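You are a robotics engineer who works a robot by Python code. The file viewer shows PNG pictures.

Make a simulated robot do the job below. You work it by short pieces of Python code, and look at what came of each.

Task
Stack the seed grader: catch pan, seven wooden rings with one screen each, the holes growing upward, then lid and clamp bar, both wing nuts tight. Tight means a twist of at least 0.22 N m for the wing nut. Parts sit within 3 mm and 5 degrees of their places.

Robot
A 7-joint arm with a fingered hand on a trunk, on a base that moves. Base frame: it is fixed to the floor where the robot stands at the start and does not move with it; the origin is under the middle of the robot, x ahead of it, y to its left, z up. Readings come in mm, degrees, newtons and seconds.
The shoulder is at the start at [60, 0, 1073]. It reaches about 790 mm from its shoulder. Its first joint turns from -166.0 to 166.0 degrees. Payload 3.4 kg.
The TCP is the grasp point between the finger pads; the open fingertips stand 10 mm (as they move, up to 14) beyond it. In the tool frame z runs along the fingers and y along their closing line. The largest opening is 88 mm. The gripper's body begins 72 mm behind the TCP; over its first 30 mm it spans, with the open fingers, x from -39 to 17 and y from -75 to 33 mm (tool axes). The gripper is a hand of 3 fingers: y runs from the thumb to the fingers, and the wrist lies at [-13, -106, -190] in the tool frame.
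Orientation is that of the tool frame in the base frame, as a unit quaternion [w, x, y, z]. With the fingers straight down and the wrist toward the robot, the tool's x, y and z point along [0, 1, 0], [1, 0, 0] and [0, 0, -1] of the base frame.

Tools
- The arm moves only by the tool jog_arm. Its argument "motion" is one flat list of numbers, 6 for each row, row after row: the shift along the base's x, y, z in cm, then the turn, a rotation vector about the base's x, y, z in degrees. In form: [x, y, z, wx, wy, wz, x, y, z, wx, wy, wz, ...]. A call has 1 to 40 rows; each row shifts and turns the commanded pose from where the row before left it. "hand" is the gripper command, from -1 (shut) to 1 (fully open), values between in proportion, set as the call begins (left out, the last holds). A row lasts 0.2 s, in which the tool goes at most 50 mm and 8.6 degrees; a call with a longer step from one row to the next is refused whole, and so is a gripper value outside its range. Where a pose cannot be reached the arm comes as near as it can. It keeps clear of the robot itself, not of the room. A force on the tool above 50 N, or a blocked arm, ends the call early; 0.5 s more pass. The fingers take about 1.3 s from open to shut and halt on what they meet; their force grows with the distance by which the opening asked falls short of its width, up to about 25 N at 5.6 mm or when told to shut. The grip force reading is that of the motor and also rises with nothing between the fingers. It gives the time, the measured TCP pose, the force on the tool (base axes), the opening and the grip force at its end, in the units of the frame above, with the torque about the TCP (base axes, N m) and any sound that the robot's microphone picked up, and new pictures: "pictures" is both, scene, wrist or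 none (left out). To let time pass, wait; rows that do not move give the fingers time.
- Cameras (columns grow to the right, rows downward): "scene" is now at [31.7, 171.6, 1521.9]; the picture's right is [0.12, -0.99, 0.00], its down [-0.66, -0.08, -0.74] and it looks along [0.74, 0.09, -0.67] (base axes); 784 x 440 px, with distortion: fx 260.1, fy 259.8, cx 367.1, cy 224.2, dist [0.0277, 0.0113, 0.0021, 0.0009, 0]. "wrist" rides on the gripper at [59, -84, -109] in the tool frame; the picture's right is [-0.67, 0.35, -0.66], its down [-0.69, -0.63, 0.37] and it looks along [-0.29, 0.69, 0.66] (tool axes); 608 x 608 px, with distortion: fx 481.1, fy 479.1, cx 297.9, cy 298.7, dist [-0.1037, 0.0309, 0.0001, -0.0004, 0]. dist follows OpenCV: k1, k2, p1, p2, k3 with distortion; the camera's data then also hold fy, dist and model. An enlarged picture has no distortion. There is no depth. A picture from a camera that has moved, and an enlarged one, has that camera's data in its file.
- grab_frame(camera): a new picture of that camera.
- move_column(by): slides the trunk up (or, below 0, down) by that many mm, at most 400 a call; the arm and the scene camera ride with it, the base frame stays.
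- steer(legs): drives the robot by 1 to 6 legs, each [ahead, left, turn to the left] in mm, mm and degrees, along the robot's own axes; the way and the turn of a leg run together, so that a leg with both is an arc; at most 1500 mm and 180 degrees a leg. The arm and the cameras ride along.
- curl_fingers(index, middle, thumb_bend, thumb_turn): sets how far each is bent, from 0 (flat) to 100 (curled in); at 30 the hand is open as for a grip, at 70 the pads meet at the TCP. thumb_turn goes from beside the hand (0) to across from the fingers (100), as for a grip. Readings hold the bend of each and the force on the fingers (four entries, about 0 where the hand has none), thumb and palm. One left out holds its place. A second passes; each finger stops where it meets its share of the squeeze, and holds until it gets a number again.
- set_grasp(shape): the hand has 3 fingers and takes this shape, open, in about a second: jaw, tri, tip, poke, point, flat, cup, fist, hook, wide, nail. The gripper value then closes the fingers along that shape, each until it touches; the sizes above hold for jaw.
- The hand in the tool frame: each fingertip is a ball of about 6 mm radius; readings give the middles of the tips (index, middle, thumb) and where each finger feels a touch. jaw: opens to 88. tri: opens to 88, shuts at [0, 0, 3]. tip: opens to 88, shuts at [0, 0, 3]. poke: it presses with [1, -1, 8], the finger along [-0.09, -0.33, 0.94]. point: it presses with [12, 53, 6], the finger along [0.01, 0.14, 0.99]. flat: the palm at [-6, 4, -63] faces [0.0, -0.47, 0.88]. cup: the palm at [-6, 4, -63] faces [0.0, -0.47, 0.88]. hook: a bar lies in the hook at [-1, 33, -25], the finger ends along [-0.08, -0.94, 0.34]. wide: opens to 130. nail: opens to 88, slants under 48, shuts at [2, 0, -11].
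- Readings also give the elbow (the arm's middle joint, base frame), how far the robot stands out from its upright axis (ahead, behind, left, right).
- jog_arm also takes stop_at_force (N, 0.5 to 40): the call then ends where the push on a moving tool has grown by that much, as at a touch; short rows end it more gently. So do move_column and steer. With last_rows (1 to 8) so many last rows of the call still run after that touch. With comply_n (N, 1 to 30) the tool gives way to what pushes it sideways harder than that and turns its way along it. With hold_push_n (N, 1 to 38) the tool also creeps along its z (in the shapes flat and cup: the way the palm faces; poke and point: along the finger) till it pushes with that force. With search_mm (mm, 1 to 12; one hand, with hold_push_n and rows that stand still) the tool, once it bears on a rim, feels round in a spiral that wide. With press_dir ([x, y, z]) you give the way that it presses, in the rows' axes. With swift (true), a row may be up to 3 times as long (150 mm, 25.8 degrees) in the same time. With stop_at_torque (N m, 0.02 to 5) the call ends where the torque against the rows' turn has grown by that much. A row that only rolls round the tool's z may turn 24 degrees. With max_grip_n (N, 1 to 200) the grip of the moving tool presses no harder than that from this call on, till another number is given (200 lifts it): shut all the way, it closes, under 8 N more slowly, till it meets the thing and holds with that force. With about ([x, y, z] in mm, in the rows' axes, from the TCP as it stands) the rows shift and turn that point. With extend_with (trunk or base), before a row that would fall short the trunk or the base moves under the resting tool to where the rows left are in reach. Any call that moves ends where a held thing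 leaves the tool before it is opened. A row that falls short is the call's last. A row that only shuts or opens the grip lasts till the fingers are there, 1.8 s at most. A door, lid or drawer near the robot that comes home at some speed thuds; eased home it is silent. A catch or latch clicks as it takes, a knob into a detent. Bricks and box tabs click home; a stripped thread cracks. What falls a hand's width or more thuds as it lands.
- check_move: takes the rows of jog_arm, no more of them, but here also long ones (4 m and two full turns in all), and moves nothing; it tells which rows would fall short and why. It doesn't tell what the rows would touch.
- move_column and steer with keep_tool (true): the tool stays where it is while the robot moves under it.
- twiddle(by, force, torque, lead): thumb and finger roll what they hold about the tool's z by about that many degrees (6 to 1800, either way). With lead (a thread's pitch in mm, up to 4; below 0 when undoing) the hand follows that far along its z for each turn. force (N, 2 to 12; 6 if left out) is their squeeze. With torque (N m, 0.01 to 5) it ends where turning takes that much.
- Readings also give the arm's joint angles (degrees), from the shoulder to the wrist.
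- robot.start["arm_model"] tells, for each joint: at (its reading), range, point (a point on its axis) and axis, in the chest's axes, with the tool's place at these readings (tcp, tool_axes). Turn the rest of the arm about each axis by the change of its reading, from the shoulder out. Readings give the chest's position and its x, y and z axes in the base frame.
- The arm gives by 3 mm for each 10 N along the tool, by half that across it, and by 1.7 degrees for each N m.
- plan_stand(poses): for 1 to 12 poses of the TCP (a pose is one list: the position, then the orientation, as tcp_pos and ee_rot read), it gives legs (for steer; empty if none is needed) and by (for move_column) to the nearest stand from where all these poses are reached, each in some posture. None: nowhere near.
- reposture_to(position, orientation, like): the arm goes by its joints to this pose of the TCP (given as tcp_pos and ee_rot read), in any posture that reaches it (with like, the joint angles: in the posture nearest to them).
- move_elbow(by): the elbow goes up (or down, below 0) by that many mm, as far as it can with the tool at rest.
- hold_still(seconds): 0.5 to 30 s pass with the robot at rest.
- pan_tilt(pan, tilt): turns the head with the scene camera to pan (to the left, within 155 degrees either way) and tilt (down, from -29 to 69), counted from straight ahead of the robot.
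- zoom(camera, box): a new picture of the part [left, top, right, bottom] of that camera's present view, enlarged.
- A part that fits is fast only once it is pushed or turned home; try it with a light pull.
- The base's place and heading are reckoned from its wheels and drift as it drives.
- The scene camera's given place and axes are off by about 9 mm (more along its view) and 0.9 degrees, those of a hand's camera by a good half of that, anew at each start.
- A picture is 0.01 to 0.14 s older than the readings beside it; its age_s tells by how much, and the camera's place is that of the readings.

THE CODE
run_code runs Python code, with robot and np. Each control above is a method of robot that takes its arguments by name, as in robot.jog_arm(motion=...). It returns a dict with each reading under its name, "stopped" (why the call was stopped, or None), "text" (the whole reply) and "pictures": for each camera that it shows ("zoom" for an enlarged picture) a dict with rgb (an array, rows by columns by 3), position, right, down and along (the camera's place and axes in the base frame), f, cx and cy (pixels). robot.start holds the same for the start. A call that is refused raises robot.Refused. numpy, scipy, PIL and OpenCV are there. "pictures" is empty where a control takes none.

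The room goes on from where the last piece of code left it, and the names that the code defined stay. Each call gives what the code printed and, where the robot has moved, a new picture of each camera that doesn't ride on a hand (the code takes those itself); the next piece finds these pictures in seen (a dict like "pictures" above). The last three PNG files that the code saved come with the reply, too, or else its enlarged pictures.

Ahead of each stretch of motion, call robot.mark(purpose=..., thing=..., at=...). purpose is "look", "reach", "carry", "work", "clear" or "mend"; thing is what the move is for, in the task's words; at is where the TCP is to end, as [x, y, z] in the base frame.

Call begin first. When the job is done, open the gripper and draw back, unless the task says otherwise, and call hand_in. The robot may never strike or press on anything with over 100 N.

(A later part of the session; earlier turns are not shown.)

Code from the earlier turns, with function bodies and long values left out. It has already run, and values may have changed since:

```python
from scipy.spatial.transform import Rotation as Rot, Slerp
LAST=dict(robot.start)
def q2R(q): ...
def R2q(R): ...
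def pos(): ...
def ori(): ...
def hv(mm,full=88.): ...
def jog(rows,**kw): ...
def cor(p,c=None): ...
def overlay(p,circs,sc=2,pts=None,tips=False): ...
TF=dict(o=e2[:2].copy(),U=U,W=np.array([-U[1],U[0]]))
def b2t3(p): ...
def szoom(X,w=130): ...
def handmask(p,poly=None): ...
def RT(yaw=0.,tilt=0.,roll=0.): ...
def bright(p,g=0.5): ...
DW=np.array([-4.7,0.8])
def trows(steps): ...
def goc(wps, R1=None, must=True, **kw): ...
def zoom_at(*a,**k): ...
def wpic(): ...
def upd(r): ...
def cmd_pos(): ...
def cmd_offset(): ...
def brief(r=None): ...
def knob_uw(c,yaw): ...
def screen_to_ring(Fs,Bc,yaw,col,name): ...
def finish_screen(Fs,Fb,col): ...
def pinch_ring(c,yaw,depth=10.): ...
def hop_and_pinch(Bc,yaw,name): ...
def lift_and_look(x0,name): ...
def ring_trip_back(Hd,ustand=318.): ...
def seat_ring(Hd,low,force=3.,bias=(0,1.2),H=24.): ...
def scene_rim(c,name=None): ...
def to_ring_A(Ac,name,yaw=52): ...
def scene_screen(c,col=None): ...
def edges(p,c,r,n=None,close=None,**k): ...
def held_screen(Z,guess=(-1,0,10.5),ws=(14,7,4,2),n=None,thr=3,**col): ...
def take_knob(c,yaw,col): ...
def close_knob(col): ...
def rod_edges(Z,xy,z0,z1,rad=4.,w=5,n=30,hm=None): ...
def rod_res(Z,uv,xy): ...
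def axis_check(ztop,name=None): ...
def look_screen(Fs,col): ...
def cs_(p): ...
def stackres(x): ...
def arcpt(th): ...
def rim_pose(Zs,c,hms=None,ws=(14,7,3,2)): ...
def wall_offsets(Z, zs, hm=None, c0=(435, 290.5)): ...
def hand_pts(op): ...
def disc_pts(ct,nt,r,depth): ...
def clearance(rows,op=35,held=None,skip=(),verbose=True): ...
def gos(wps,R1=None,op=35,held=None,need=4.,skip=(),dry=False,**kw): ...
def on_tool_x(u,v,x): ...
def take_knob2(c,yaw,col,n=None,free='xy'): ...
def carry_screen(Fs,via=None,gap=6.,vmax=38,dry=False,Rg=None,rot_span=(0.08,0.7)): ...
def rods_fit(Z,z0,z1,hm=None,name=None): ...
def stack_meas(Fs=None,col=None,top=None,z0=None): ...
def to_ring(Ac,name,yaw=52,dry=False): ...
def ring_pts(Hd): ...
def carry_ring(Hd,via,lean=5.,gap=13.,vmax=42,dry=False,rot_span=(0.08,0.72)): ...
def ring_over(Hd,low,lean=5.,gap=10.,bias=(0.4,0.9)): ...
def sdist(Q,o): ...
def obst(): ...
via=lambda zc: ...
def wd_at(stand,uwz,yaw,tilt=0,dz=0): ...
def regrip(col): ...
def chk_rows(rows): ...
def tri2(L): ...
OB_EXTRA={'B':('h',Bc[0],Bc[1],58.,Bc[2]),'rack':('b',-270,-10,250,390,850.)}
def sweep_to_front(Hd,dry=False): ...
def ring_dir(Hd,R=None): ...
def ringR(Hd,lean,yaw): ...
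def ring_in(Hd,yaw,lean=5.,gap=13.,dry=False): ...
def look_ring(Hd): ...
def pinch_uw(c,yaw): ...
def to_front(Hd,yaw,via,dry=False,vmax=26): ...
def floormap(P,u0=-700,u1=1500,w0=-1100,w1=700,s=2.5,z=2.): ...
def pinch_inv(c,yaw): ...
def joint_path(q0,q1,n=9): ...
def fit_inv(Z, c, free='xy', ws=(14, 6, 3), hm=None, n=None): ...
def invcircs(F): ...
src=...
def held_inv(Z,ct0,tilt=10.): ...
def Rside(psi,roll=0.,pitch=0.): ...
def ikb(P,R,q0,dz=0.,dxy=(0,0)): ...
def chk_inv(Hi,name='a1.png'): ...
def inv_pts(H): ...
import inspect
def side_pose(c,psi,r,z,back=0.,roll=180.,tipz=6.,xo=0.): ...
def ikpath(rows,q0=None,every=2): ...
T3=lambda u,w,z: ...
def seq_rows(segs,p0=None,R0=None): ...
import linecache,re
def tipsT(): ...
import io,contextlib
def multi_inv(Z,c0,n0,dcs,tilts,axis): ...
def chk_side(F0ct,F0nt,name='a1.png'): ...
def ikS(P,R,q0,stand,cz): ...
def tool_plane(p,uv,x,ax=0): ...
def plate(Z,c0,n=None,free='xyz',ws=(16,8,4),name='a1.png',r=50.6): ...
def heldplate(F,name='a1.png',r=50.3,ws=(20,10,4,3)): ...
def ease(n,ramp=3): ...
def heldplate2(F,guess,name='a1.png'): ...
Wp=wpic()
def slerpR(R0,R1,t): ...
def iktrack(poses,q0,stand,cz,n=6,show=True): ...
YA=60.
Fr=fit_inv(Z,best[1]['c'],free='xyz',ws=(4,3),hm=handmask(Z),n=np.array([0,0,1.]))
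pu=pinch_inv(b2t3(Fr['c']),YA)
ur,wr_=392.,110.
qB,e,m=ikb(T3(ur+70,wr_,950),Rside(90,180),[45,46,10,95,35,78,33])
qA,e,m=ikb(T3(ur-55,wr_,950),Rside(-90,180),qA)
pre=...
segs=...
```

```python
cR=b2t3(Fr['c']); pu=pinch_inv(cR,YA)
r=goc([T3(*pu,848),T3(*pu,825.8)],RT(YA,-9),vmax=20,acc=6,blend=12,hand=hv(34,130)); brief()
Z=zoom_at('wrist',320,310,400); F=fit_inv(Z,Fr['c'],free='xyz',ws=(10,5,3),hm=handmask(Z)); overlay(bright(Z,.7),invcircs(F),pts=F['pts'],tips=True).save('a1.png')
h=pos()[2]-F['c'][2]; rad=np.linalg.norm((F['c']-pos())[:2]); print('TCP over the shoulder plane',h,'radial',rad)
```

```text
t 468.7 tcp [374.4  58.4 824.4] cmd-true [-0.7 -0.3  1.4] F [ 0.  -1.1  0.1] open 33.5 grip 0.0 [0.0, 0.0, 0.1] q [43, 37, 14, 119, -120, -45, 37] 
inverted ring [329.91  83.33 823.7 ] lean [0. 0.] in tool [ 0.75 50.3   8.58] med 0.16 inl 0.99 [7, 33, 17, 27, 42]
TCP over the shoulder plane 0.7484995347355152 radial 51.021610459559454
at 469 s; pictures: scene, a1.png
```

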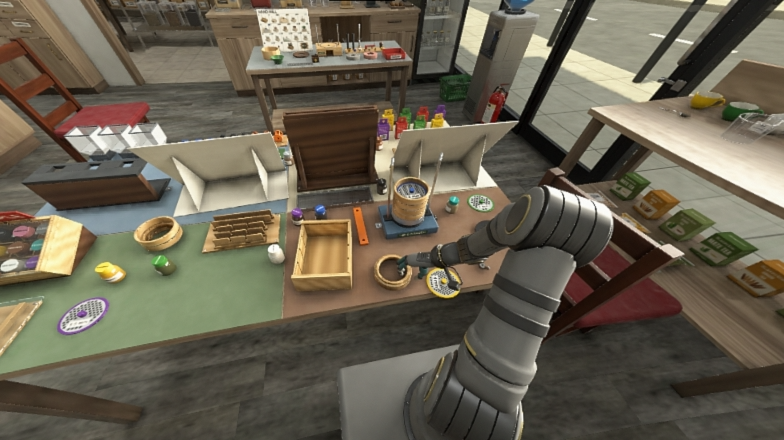

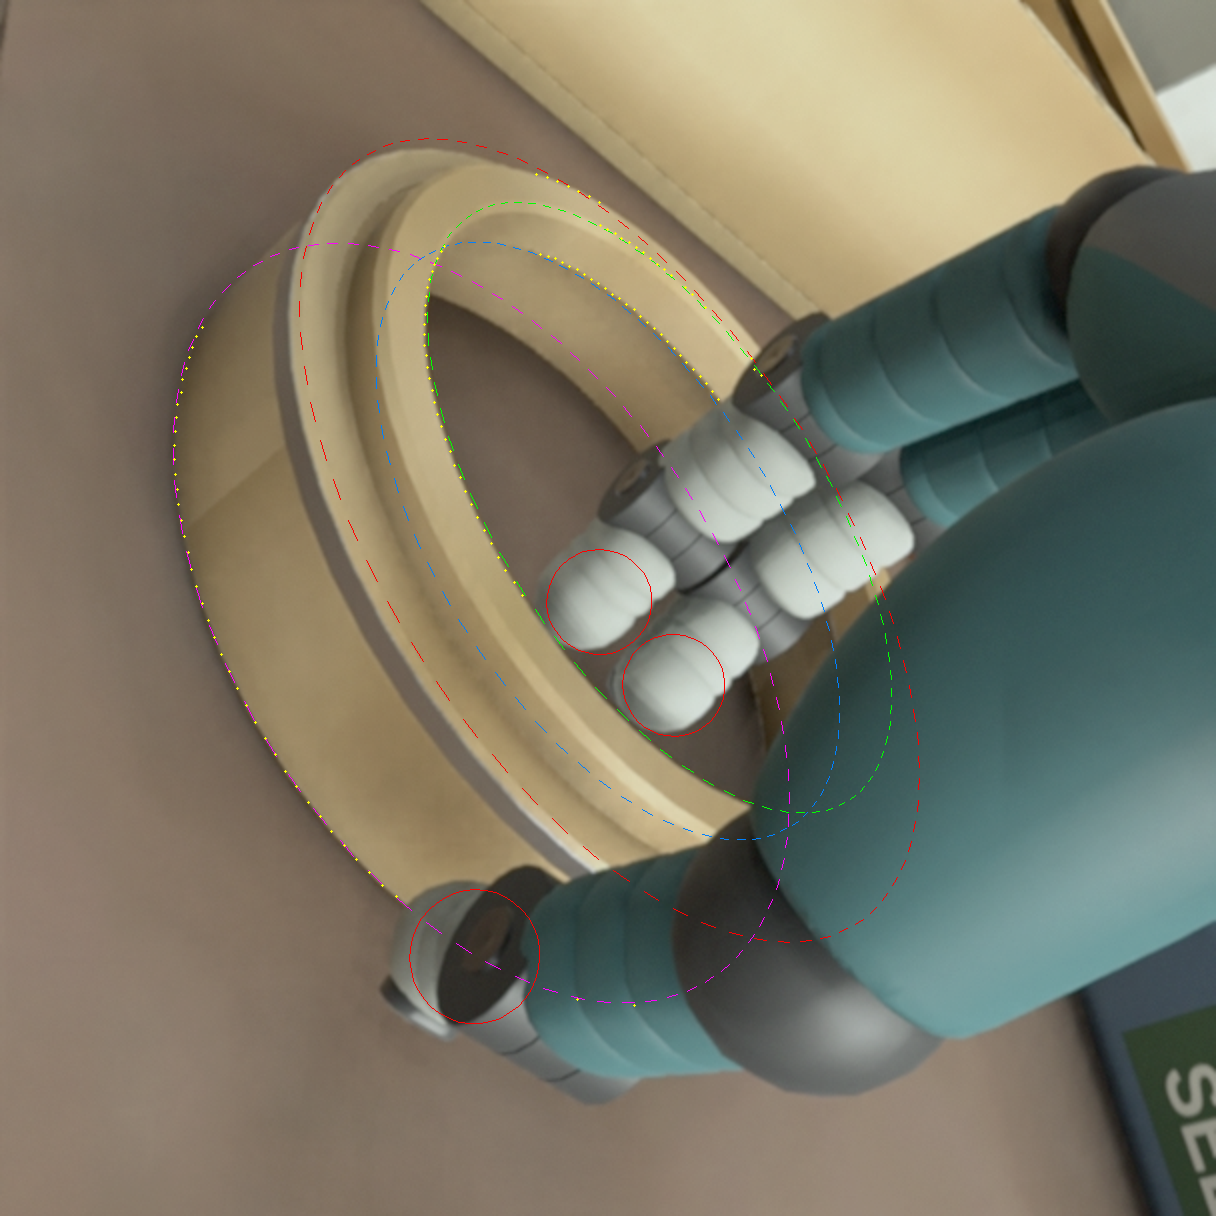

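```python
jog([[0]*6]*2,hand=-1,max_grip_n=20); brief(); print(LAST['fingertips'])
robot.mark(purpose='mend',thing='wooden ring 5, stood on its side to take it the right way up',at=[float(x) for x in T3(ur,wr_,908)])
goc([pos()+cmd_offset()+[0,0,30]],None,vmax=10,acc=4); brief(); print(LAST['fingertips'])
Hi=chk_inv(dict(ct=np.array([0,48,7.]),nt=np.array([0,.14,-.99])))
```

```text
t 470.5 tcp [374.3  58.2 824.1] cmd-true [-0.5 -0.1  1.8] F [-0.5 -0.2  0.4] open 8.4 grip 14.2 [7.5, 5.6, 13.1] q [43, 38, 14, 119, -120, -45, 36] 
   >> mean force: [0.08, -0.1, 0.35] / touch: [[5.5, 5.9, 2.5], [-9.5, 5.7, 2.7], [-0.3, -8.1, 2.0]]
[[4.8, 10.0, 3.6], [-8.9, 10.3, 3.0], [0.1, -11.9, 2.7]]
t 472.0 tcp [373.8  58.6 856.7] cmd-true [-0.  -0.5 -0.7] F [-0.3  0.4 -1.5] open 7.5 grip 15.7 [9.1, 6.2, 15.3] q [43, 31, 13, 121, -121, -48, 40] 
   >> touch: [[4.9, 5.9, 2.4], [-10.5, 4.7, 2.9], [1.4, -7.8, 3.9]]
[[4.8, 9.5, 2.9], [-9.9, 8.5, 3.3], [1.9, -12.3, 1.6]]
inverted ring [333.24  87.62 857.18] lean [2.51 1.35] in tool [-4.73 49.03  7.5 ] med 0.06 inl 0.99 [4, 29, 20, 16, 57]
[-0.04  0.14 -0.99] [[4.8, 9.5, 2.9], [-9.9, 8.5, 3.3], [1.9, -12.3, 1.6]]
at 472 s; pictures: scene, a1.png
```

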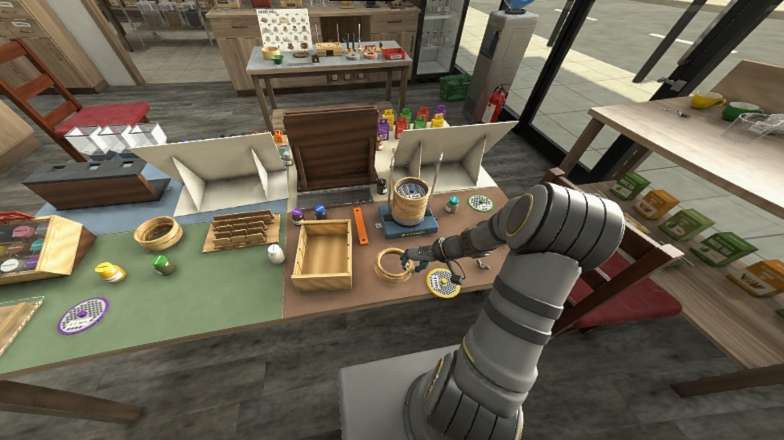

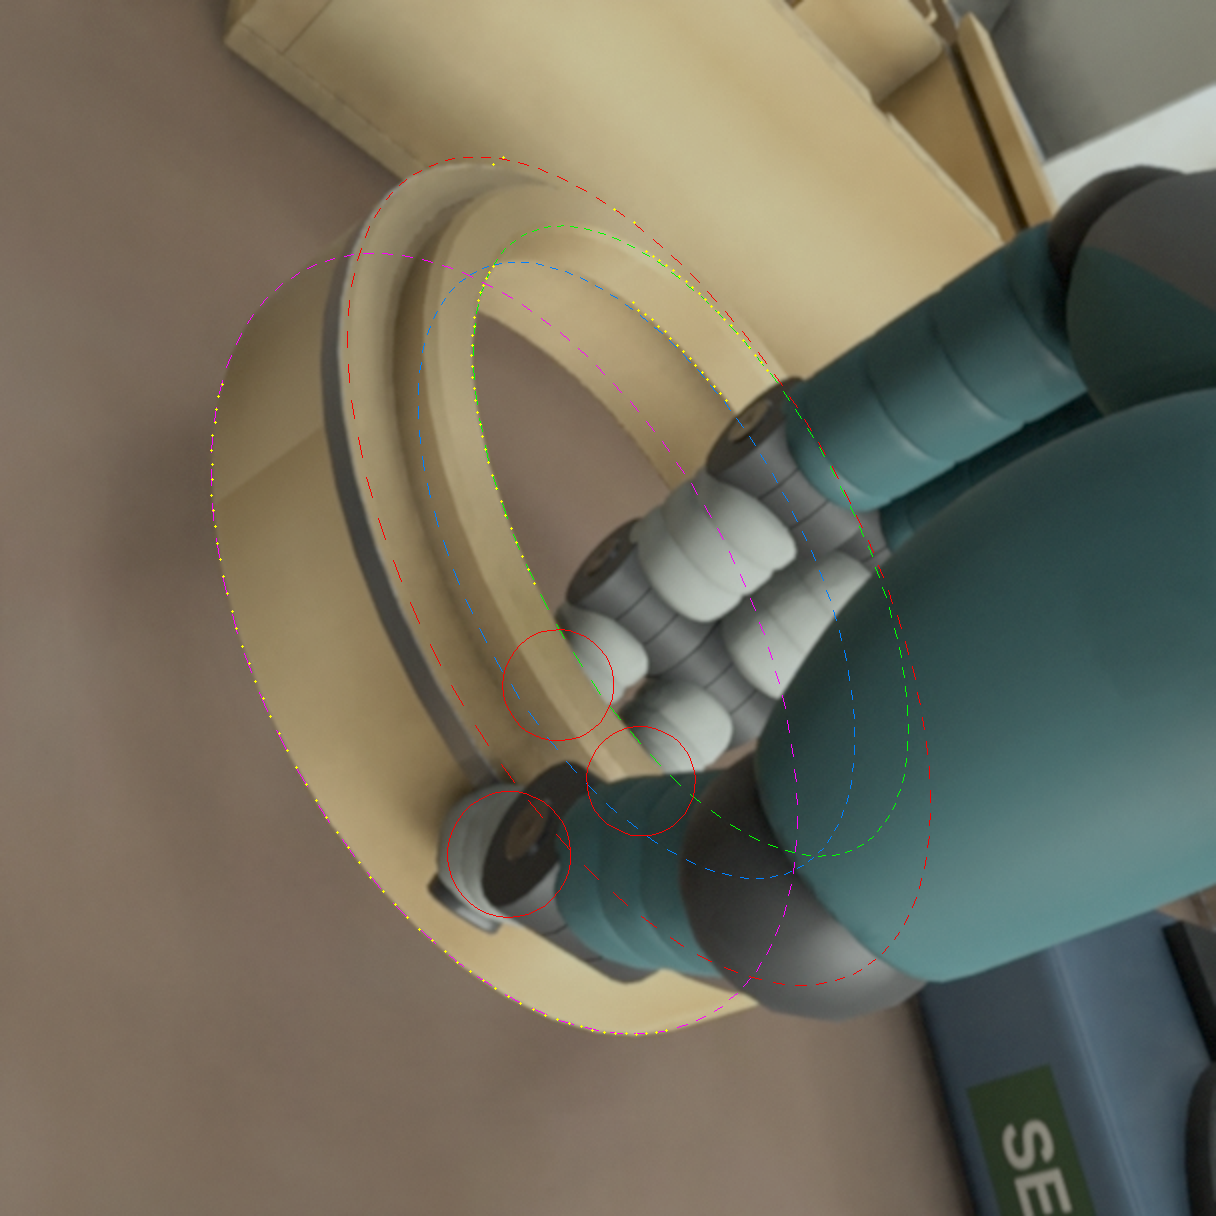

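```python
OB_EXTRA.pop('ring5',None)
RA=Rside(-90,180,5.)
r=gos([T3(380,72,900),T3(ur,wr_,922)],RA,op=10,held=inv_pts(Hi),need=6,vmax=20,acc=3,wmax=5,blend=30,rot_span=(0.04,1.0)); brief(); print(LAST['fingertips'])
def chk_hang(H0,name='a1.png'):
    R=ori(); Z=zoom_at('wrist',320,310,420)
    # fit in a frame where the ring lies level, as the fitter expects
    Q=Rot.align_vectors([[0,0,1.]],[R@H0['nt']])[0].as_matrix(); Zq=turned(Z,Q)
    best=None
    for dx in (-4,0,4):
        for t in (-6,-3,0,3):
            Rt=Rot.from_euler('x',t,degrees=True).as_matrix()
            with contextlib.redirect_stdout(io.StringIO()):
                try: H=fit_inv(Zq,Q@(pos()+R@(Rt@H0['ct']+[dx,0,0])),free='xyzab',ws=(12,6,3),hm=handmask(Z),n=Q@R@Rt@H0['nt'])
                except Exception as e: continue
            sc=len(H['pts'])*H['inl']
            if best is None or sc>best[0]: best=(sc,H)
    with contextlib.redirect_stdout(io.StringIO()): H=fit_inv(Zq,best[1]['c'],free='xyzab',ws=(4,3),hm=handmask(Z),n=best[1]['n'])
    overlay(bright(Zq,.8),invcircs(H),pts=H['pts'],tips=True).save(name)
    H=dict(H); H['c']=Q.T@H['c']; H['n']=Q.T@H['n']; H['n']/=np.linalg.norm(H['n']); H['ct']=R.T@(H['c']-pos()); H['nt']=R.T@H['n']
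    print('ring',b2t3(H['c']).round(1),'axis (u,w,z)',np.array([H['n'][:2]@TF['U'],H['n'][:2]@TF['W'],H['n'][2]]).round(3),'ct',H['ct'].round(1),'nt',H['nt'].round(3),'med %.2f inl %.2f N %d'%(H['med'],H['inl'],len(H['pts'])))
    return H
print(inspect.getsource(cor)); print(src); print(Z.keys())
Wp=wpic(); overlay(bright(Wp,.8),invcircs(dict(c=pos()+ori()@Hi['ct'],n=ori()@Hi['nt'])),tips=True).save('a1.png')
```

```text
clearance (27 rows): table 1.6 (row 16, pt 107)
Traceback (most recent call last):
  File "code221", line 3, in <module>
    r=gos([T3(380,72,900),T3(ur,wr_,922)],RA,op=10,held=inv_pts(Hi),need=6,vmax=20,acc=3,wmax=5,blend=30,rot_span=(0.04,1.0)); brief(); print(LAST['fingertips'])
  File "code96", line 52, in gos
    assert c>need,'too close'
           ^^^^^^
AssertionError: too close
at 472 s; pictures: scene
```

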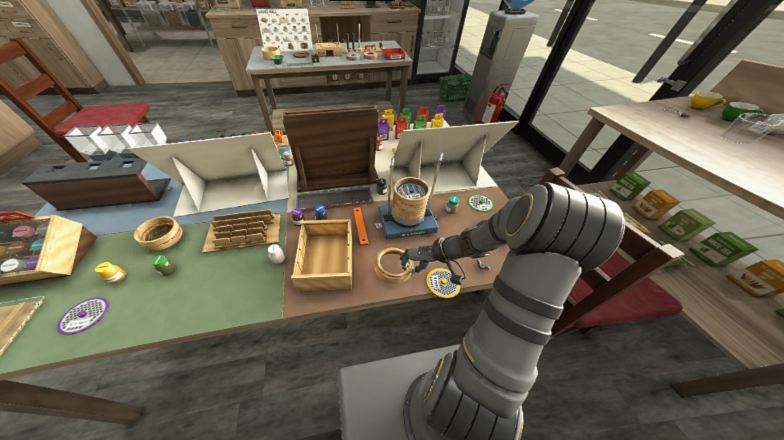

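```python
r=gos([T3(380,72,921),T3(ur,wr_,922)],RA,op=10,held=inv_pts(Hi),need=6,vmax=20,acc=3,wmax=5,blend=26,rot_span=(0.06,1.0)); brief(); print(LAST['fingertips'])
print(src); print(Z.keys())
Wp=wpic(); overlay(bright(Wp,.8),invcircs(dict(c=pos()+ori()@Hi['ct'],n=ori()@Hi['nt'])),tips=True).save('a1.png')
```

```text
clearance (28 rows): table 11.0 (row 20, pt 106)
t 478.7 tcp [392.2 109.8 920.7] cmd-true [0.2 0.3 1.1] F [ 0.1  0.4 -0.6] open 7.8 grip 20.2 [10.2, 8.8, 18.8] q [-66, 79, -76, 97, -149, -59, 83] 
   >> touch: [[4.8, 6.3, 3.0], [-8.6, 5.4, 3.6], [0.2, -8.1, 2.8]]
[[4.8, 9.5, 2.9], [-9.0, 8.3, 3.2], [0.2, -11.9, 3.3]]
        for r_,dz,arc,sg in ((57.8,0.,(a+50,a+85),0),(57.8,0.,(a-85,a-50),0),(44.3,5.,(a+115,a+245),0),(44.3,5.,(a-60,a+60),0),(44.3,-3.3,(a-65,a+65),1),(58.,-24.,(a+115,a+245),-1)):
            kw=dict(chan=[1,0,-1],sign=sg) if sg else {}
            o=edges(Z,x[:3]+dz*nn,r_,nn,w=w,arc=arc,thr=1.5,**kw)
            if hm is not None and len(o): o=o[~hm[o[:,1].astype(int),o[:,0].astype(int)]]
            if len(o): obs.append((r_,dz,o))
dict_keys(['position', 'right', 'down', 'along', 'f', 'cx', 'cy', 'age_s', 'rgb', 'cam', 'st'])
at 479 s; pictures: scene, a1.png
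```

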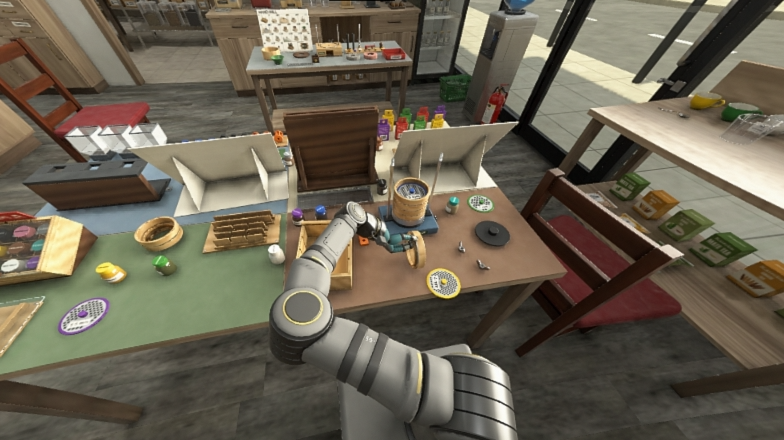

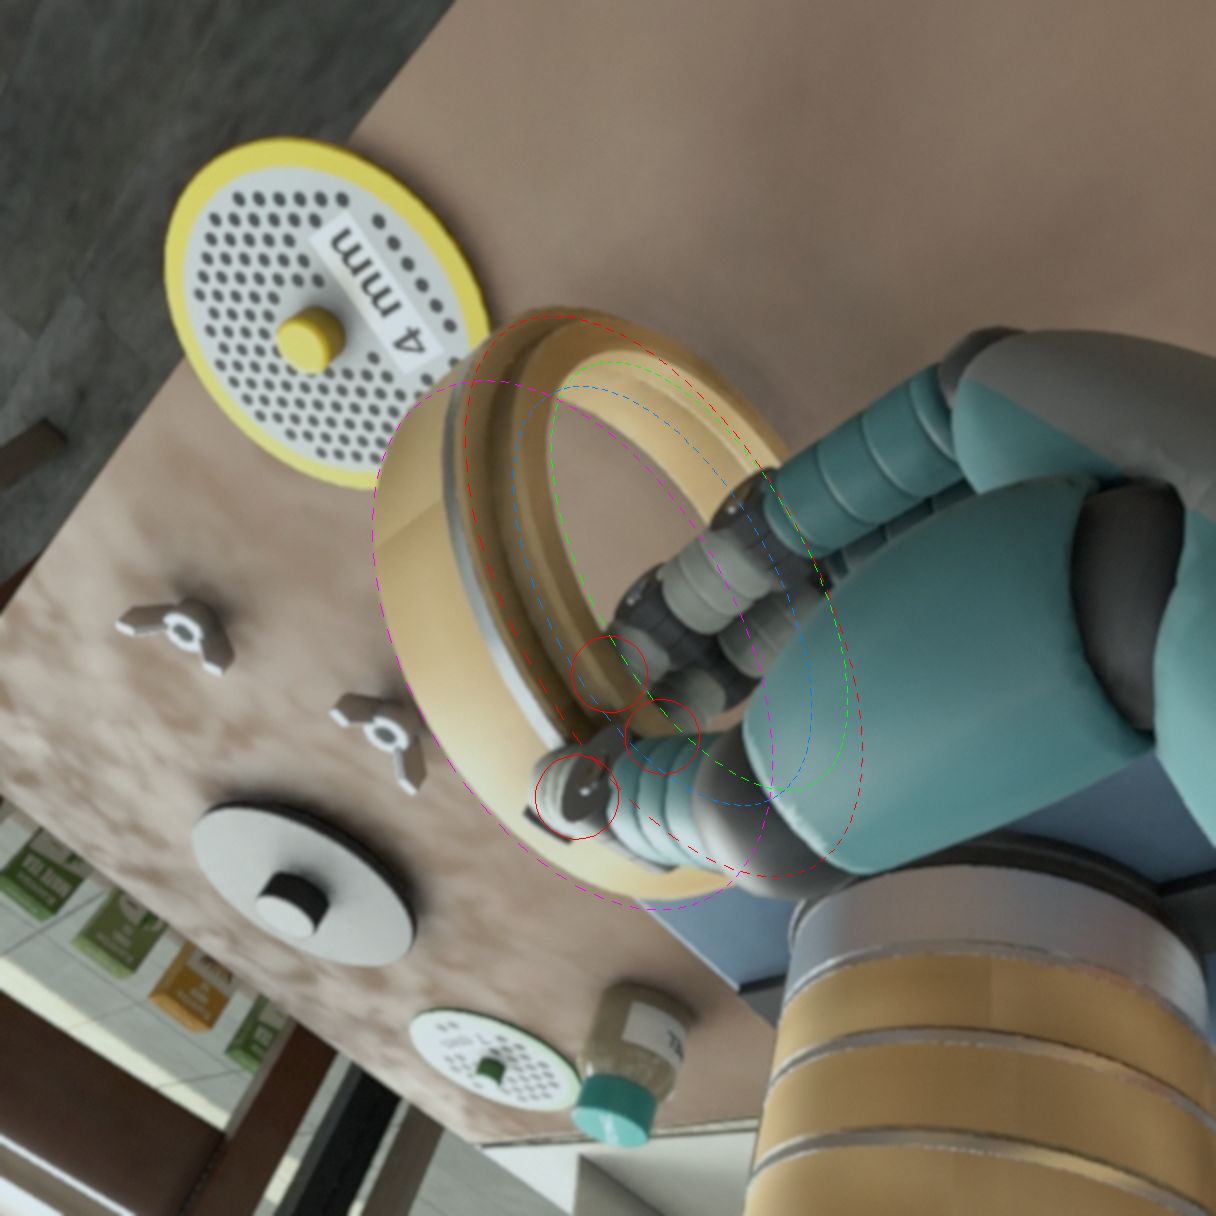

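```python
def turned(Z,Q):
    q=dict(cor(Z))
    for k in ('position','right','down','along'): q[k]=Q@np.asarray(q[k],float)
    q['st']=dict(Z['st']); q['st']['tcp_pos']=(Q@np.array(Z['st']['tcp_pos'])).tolist(); q['st']['ee_rot']=R2q(Q@q2R(Z['st']['ee_rot'])); return q
def axT(n): return np.array([n[:2]@TF['U'],n[:2]@TF['W'],n[2]])
def chk_hang(H0,name='a1.png',box=(320,310,420),tl=(-6,-3,0,3)):
    R=ori(); Z=zoom_at('wrist',*box); hm=handmask(Z)
    Q=Rot.align_vectors([[0,0,1.]],[R@H0['nt']])[0].as_matrix(); Zq=turned(Z,Q); best=None
    for dx in (-4,0,4):
        for t in tl:
            Rt=Rot.from_euler('x',t,degrees=True).as_matrix()
            with contextlib.redirect_stdout(io.StringIO()):
                try: H=fit_inv(Zq,Q@(pos()+R@(Rt@H0['ct']+[dx,0,0])),free='xyzab',ws=(12,6,3),hm=hm,n=Q@R@Rt@H0['nt'])
                except Exception as e: continue
            sc=len(H['pts'])*H['inl']
            if best is None or sc>best[0]: best=(sc,H)
    with contextlib.redirect_stdout(io.StringIO()): H=fit_inv(Zq,best[1]['c'],free='xyzab',ws=(4,3),hm=hm,n=best[1]['n'])
    overlay(bright(Zq,.8),invcircs(H),pts=H['pts'],tips=True).save(name)
    H=dict(H); H['c']=Q.T@H['c']; H['n']=Q.T@H['n']; H['n']/=np.linalg.norm(H['n']); H['ct']=R.T@(H['c']-pos()); H['nt']=R.T@H['n']
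    print('ring',b2t3(H['c']).round(1),'axis (u,w,z)',axT(H['n']).round(3),'ct',H['ct'].round(1),'nt',H['nt'].round(3),'med %.2f inl %.2f N %d'%(H['med'],H['inl'],len(H['pts'])))
    return H
Hh=chk_hang(Hi)
Zs=szoom(T3(400,110,860),110); overlay(Zs,invcircs(dict(c=Hh['c']-np.r_[DW[0]*TF['U']+DW[1]*TF['W'],0],n=Hh['n']))).save('a2.png')
```

```text
ring [393.3 113.4 870.5] axis (u,w,z) [-1.    0.02  0.  ] ct [-3.8 49.9  5.4] nt [-0.01  0.08 -1.  ] med 0.06 inl 1.00 N 123
at 479 s; pictures: a1.png, a2.png
```

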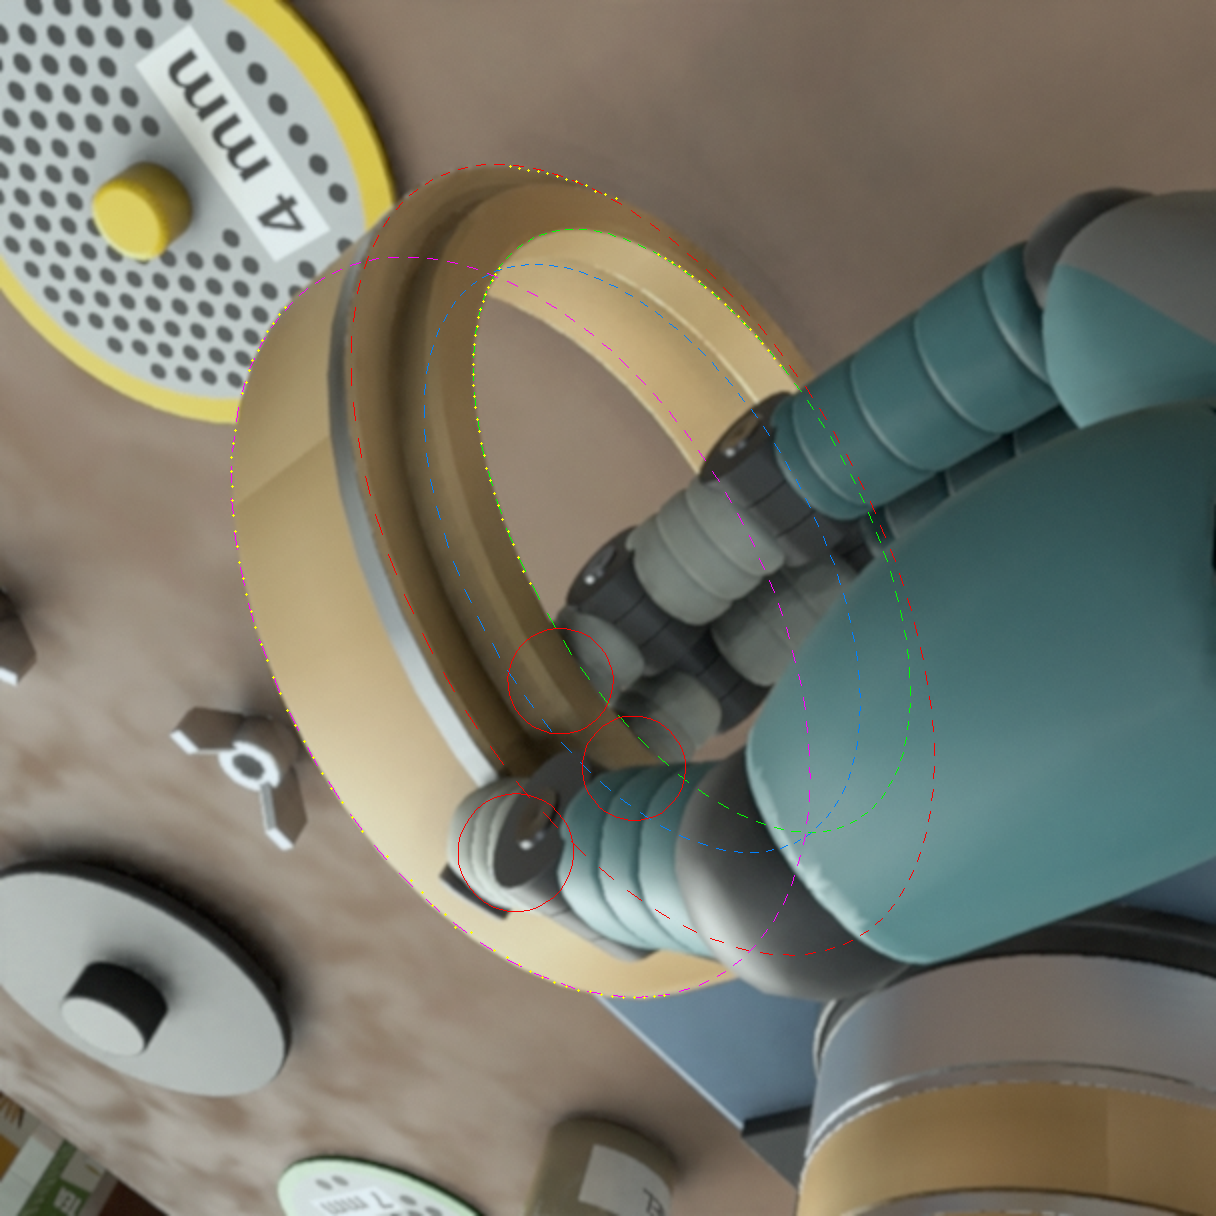

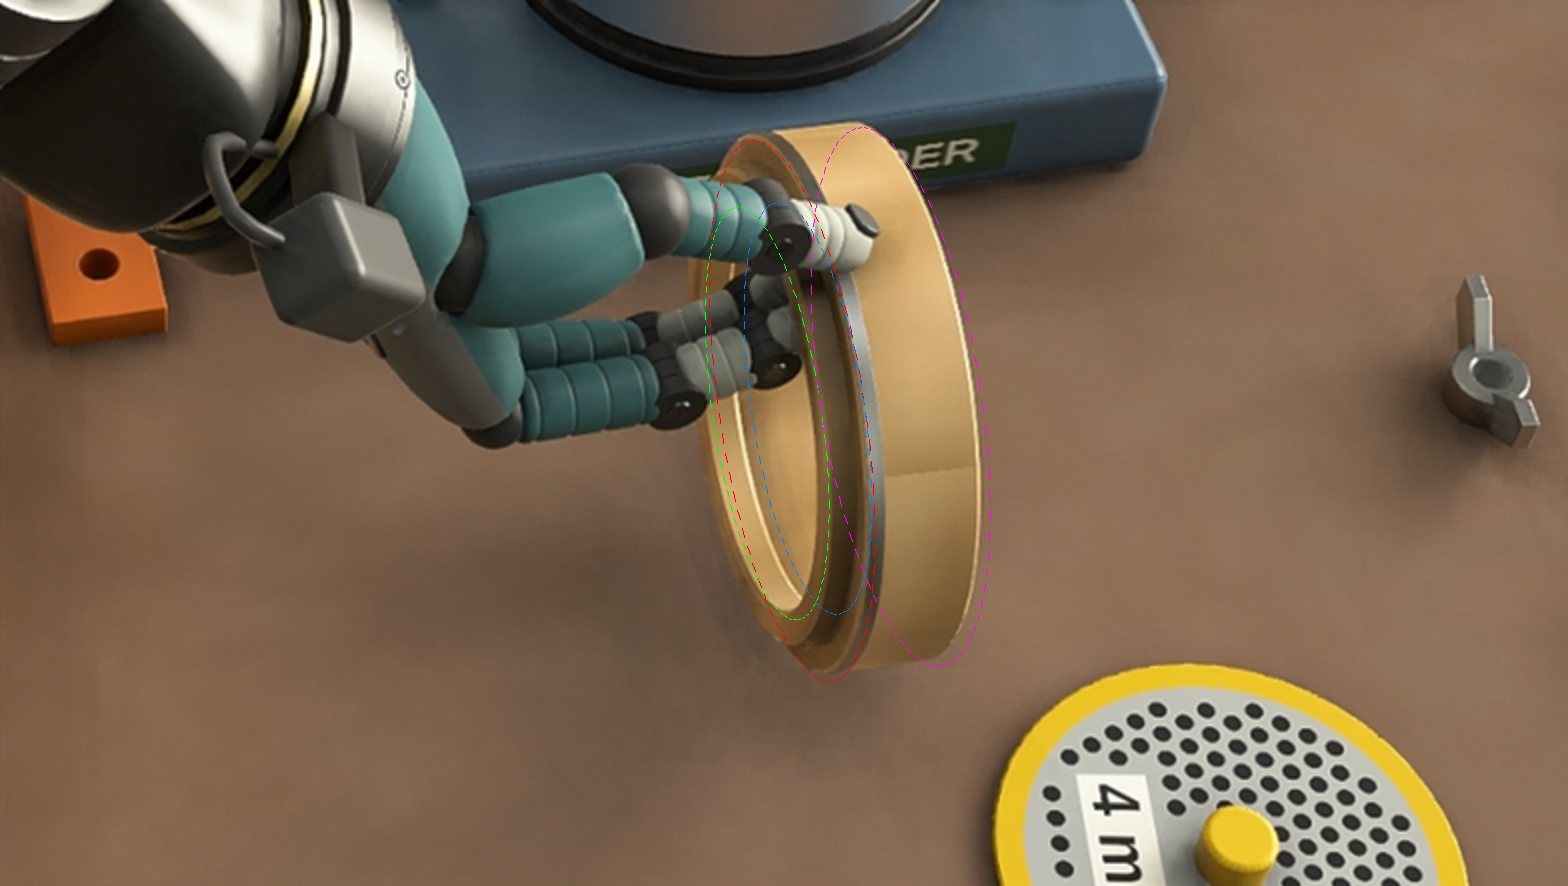

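```python
r=jog(trows([(0,0,-4),(0,0,-4),(0,0,-2.5),(0,0,-1.2),(0,0,-1),(0,0,-1),(0,0,-0.8)]),stop_at_force=1.3); brief(); print(LAST['fingertips'])
Hh2=chk_hang(Hh,tl=(-2,0,2))
```

```text
t 480.4 tcp [391.4 110.2 906.5] cmd-true [ 1.1 -0.1  1. ] F [ 1.1 -0.5 -1.4] open 7.7 grip 20.0 [10.1, 8.9, 18.7] q [-67, 86, -79, 97, -142, -61, 80] 
   >> touch: [[4.8, 5.8, 2.8], [-9.5, 4.9, 2.9], [-0.1, -7.4, 3.2]]
[[4.8, 9.5, 2.9], [-9.0, 8.3, 3.2], [0.2, -11.9, 3.3]]
ring [392.2 113.5 856.5] axis (u,w,z) [-1.    0.01  0.01] ct [-3.4 49.7  5.1] nt [-0.01  0.08 -1.  ] med 0.07 inl 0.97 N 126
at 480 s; pictures: scene, a1.png
```

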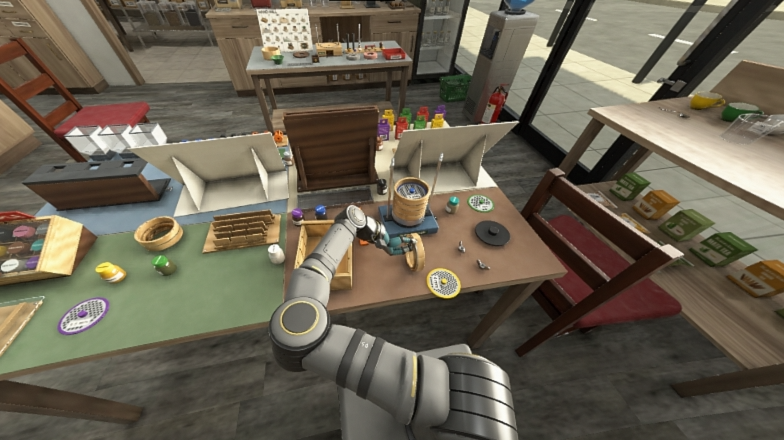

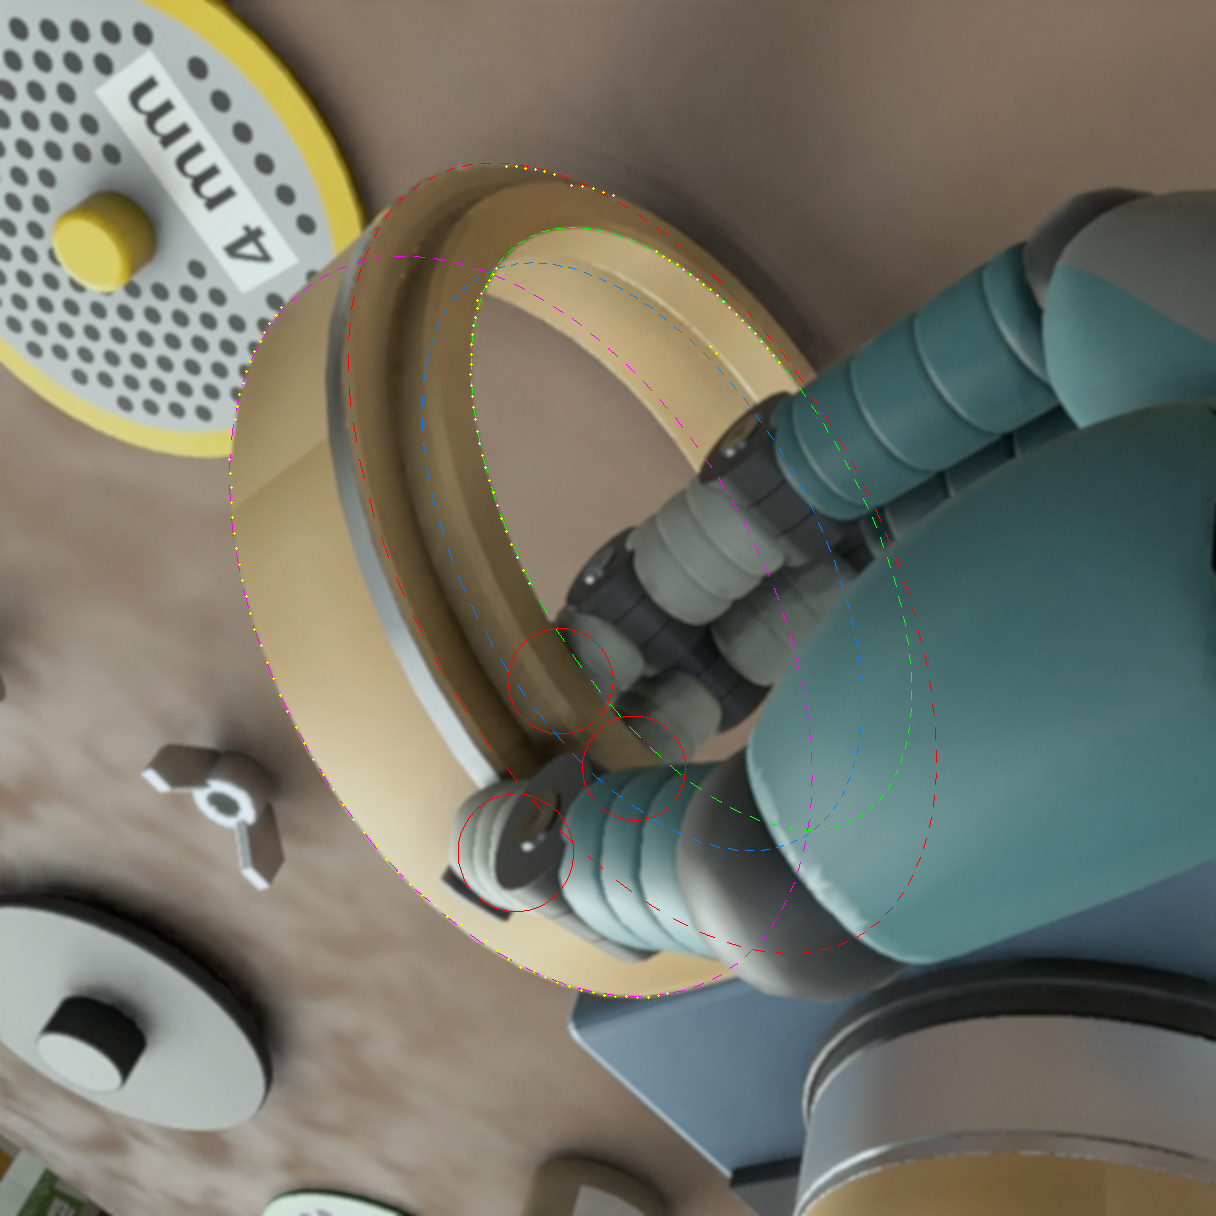

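```python
r=jog(trows([(0,0,-0.9)]*6),stop_at_force=1.5); brief(); print(LAST['fingertips'])
Hh3=chk_hang(Hh2,tl=(-2,0,2))
r=upd(robot.hold_still(seconds=0.6)); brief()
```

```text
t 481.4 tcp [390.5 109.8 906.5] cmd-true [2.1 0.3 0.4] F [-0.6  1.   0.8] open 7.4 grip 20.3 [9.9, 8.8, 19.5] q [-67, 86, -79, 96, -141, -61, 80] | stopped
   >> touch: [[4.8, 4.9, 3.1], [-9.2, 4.8, 2.1], [0.0, -9.0, 2.6]] / stopped in row 3
[[3.5, 8.0, 2.9], [-9.4, 7.8, 2.7], [0.2, -11.9, 3.3]]
ring [391.4 113.1 857. ] axis (u,w,z) [-1.    0.01  0.  ] ct [-3.4 49.3  5.1] nt [-0.    0.08 -1.  ] med 0.07 inl 0.99 N 124
t 482.0 tcp [392.9 111.  908.3] cmd-true [-0.3 -0.9 -1.4] F [-0.2  0.2  0. ] open 7.4 grip 20.1 [10.2, 9.2, 18.9] q [-67, 86, -79, 96, -141, -61, 79] 
   >> mean force: [-0.22, 0.06, 0.03] / touch: [[4.8, 5.1, 2.8], [-9.4, 5.5, 2.1], [0.0, -9.0, 3.1]]
at 482 s; pictures: scene, a1.png
```

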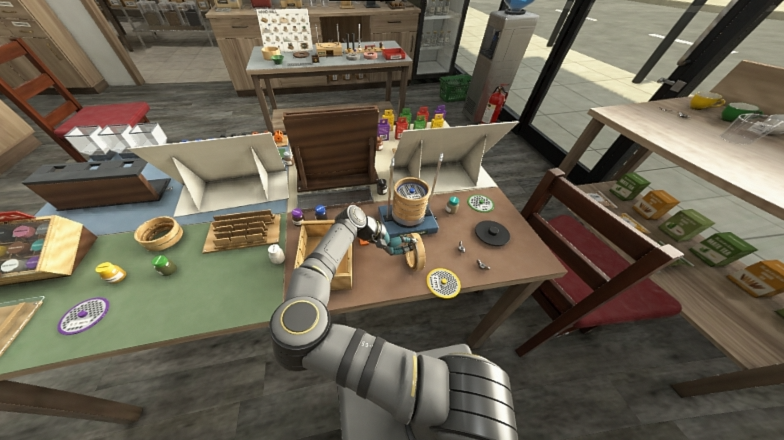

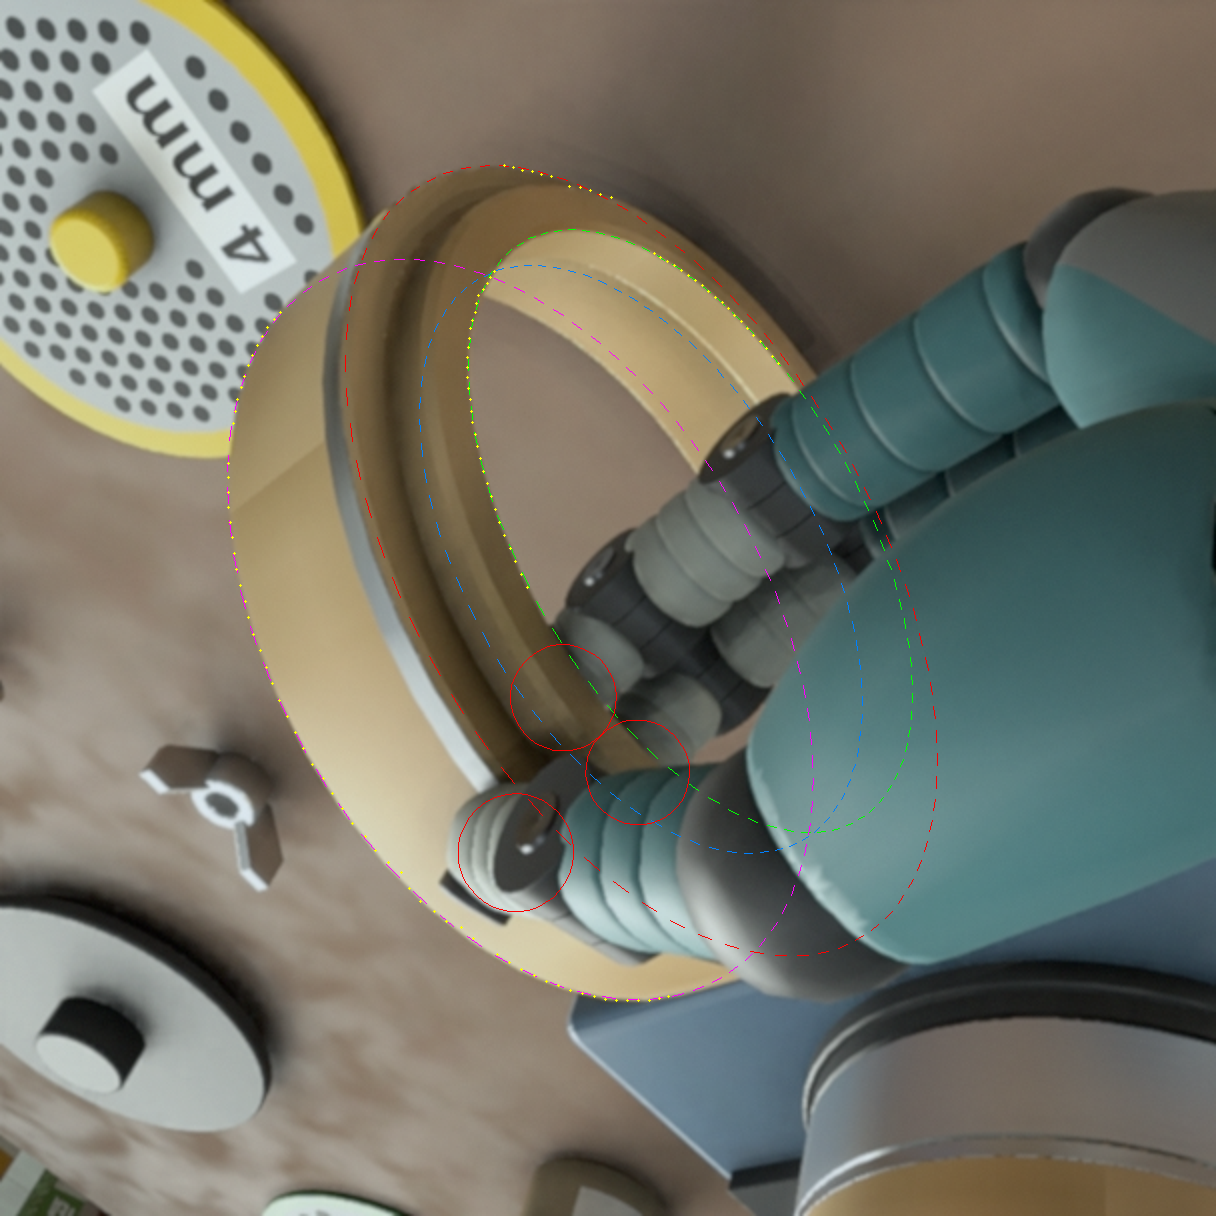

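```python
robot.mark(purpose='clear',thing='wooden ring 5',at=[float(x) for x in pos()-ori()[:,2]*40])
r=jog(np.zeros((3,6)),hand=hv(28,130)); brief(); print(LAST['fingertips'])
Hh4=chk_hang(Hh3,tl=(-2,0,2))
r=upd(robot.hold_still(seconds=1.0)); brief()
Hh5=chk_hang(Hh4,tl=(-2,0,2),name='a2.png')
```

```text
t 483.8 tcp [392.7 110.7 908. ] cmd-true [-0.1 -0.7 -1.2] F [-0.   0.1  0.5] open 28.3 grip 0.0 [0.0, 0.0, 0.0] q [-67, 86, -79, 97, -141, -61, 79] 
   >> mean force: [-0.03, -0.01, 0.03]
[[4.5, 19.0, 3.5], [-8.9, 19.6, 2.4], [-0.1, -21.1, 3.0]]
ring [392.7 121.6 857. ] axis (u,w,z) [-1.    0.01  0.  ] ct [-11.   50.9   4.4] nt [-0.01  0.09 -1.  ] med 0.08 inl 0.89 N 95
t 485.2 tcp [392.7 110.7 908. ] cmd-true [-0.1 -0.7 -1.2] F [-0.3  0.3 -0.6] open 28.3 grip 0.1 [0.0, 0.0, 0.0] q [-67, 86, -79, 97, -141, -61, 79] 
   >> mean force: [0.0, -0.02, 0.01]
ring [392.  119.9 857.7] axis (u,w,z) [-1.    0.   -0.01] ct [-9.3 50.2  3.7] nt [ 0.    0.09 -1.  ] med 0.06 inl 0.96 N 92
at 485 s; pictures: scene, a1.png, a2.png
```

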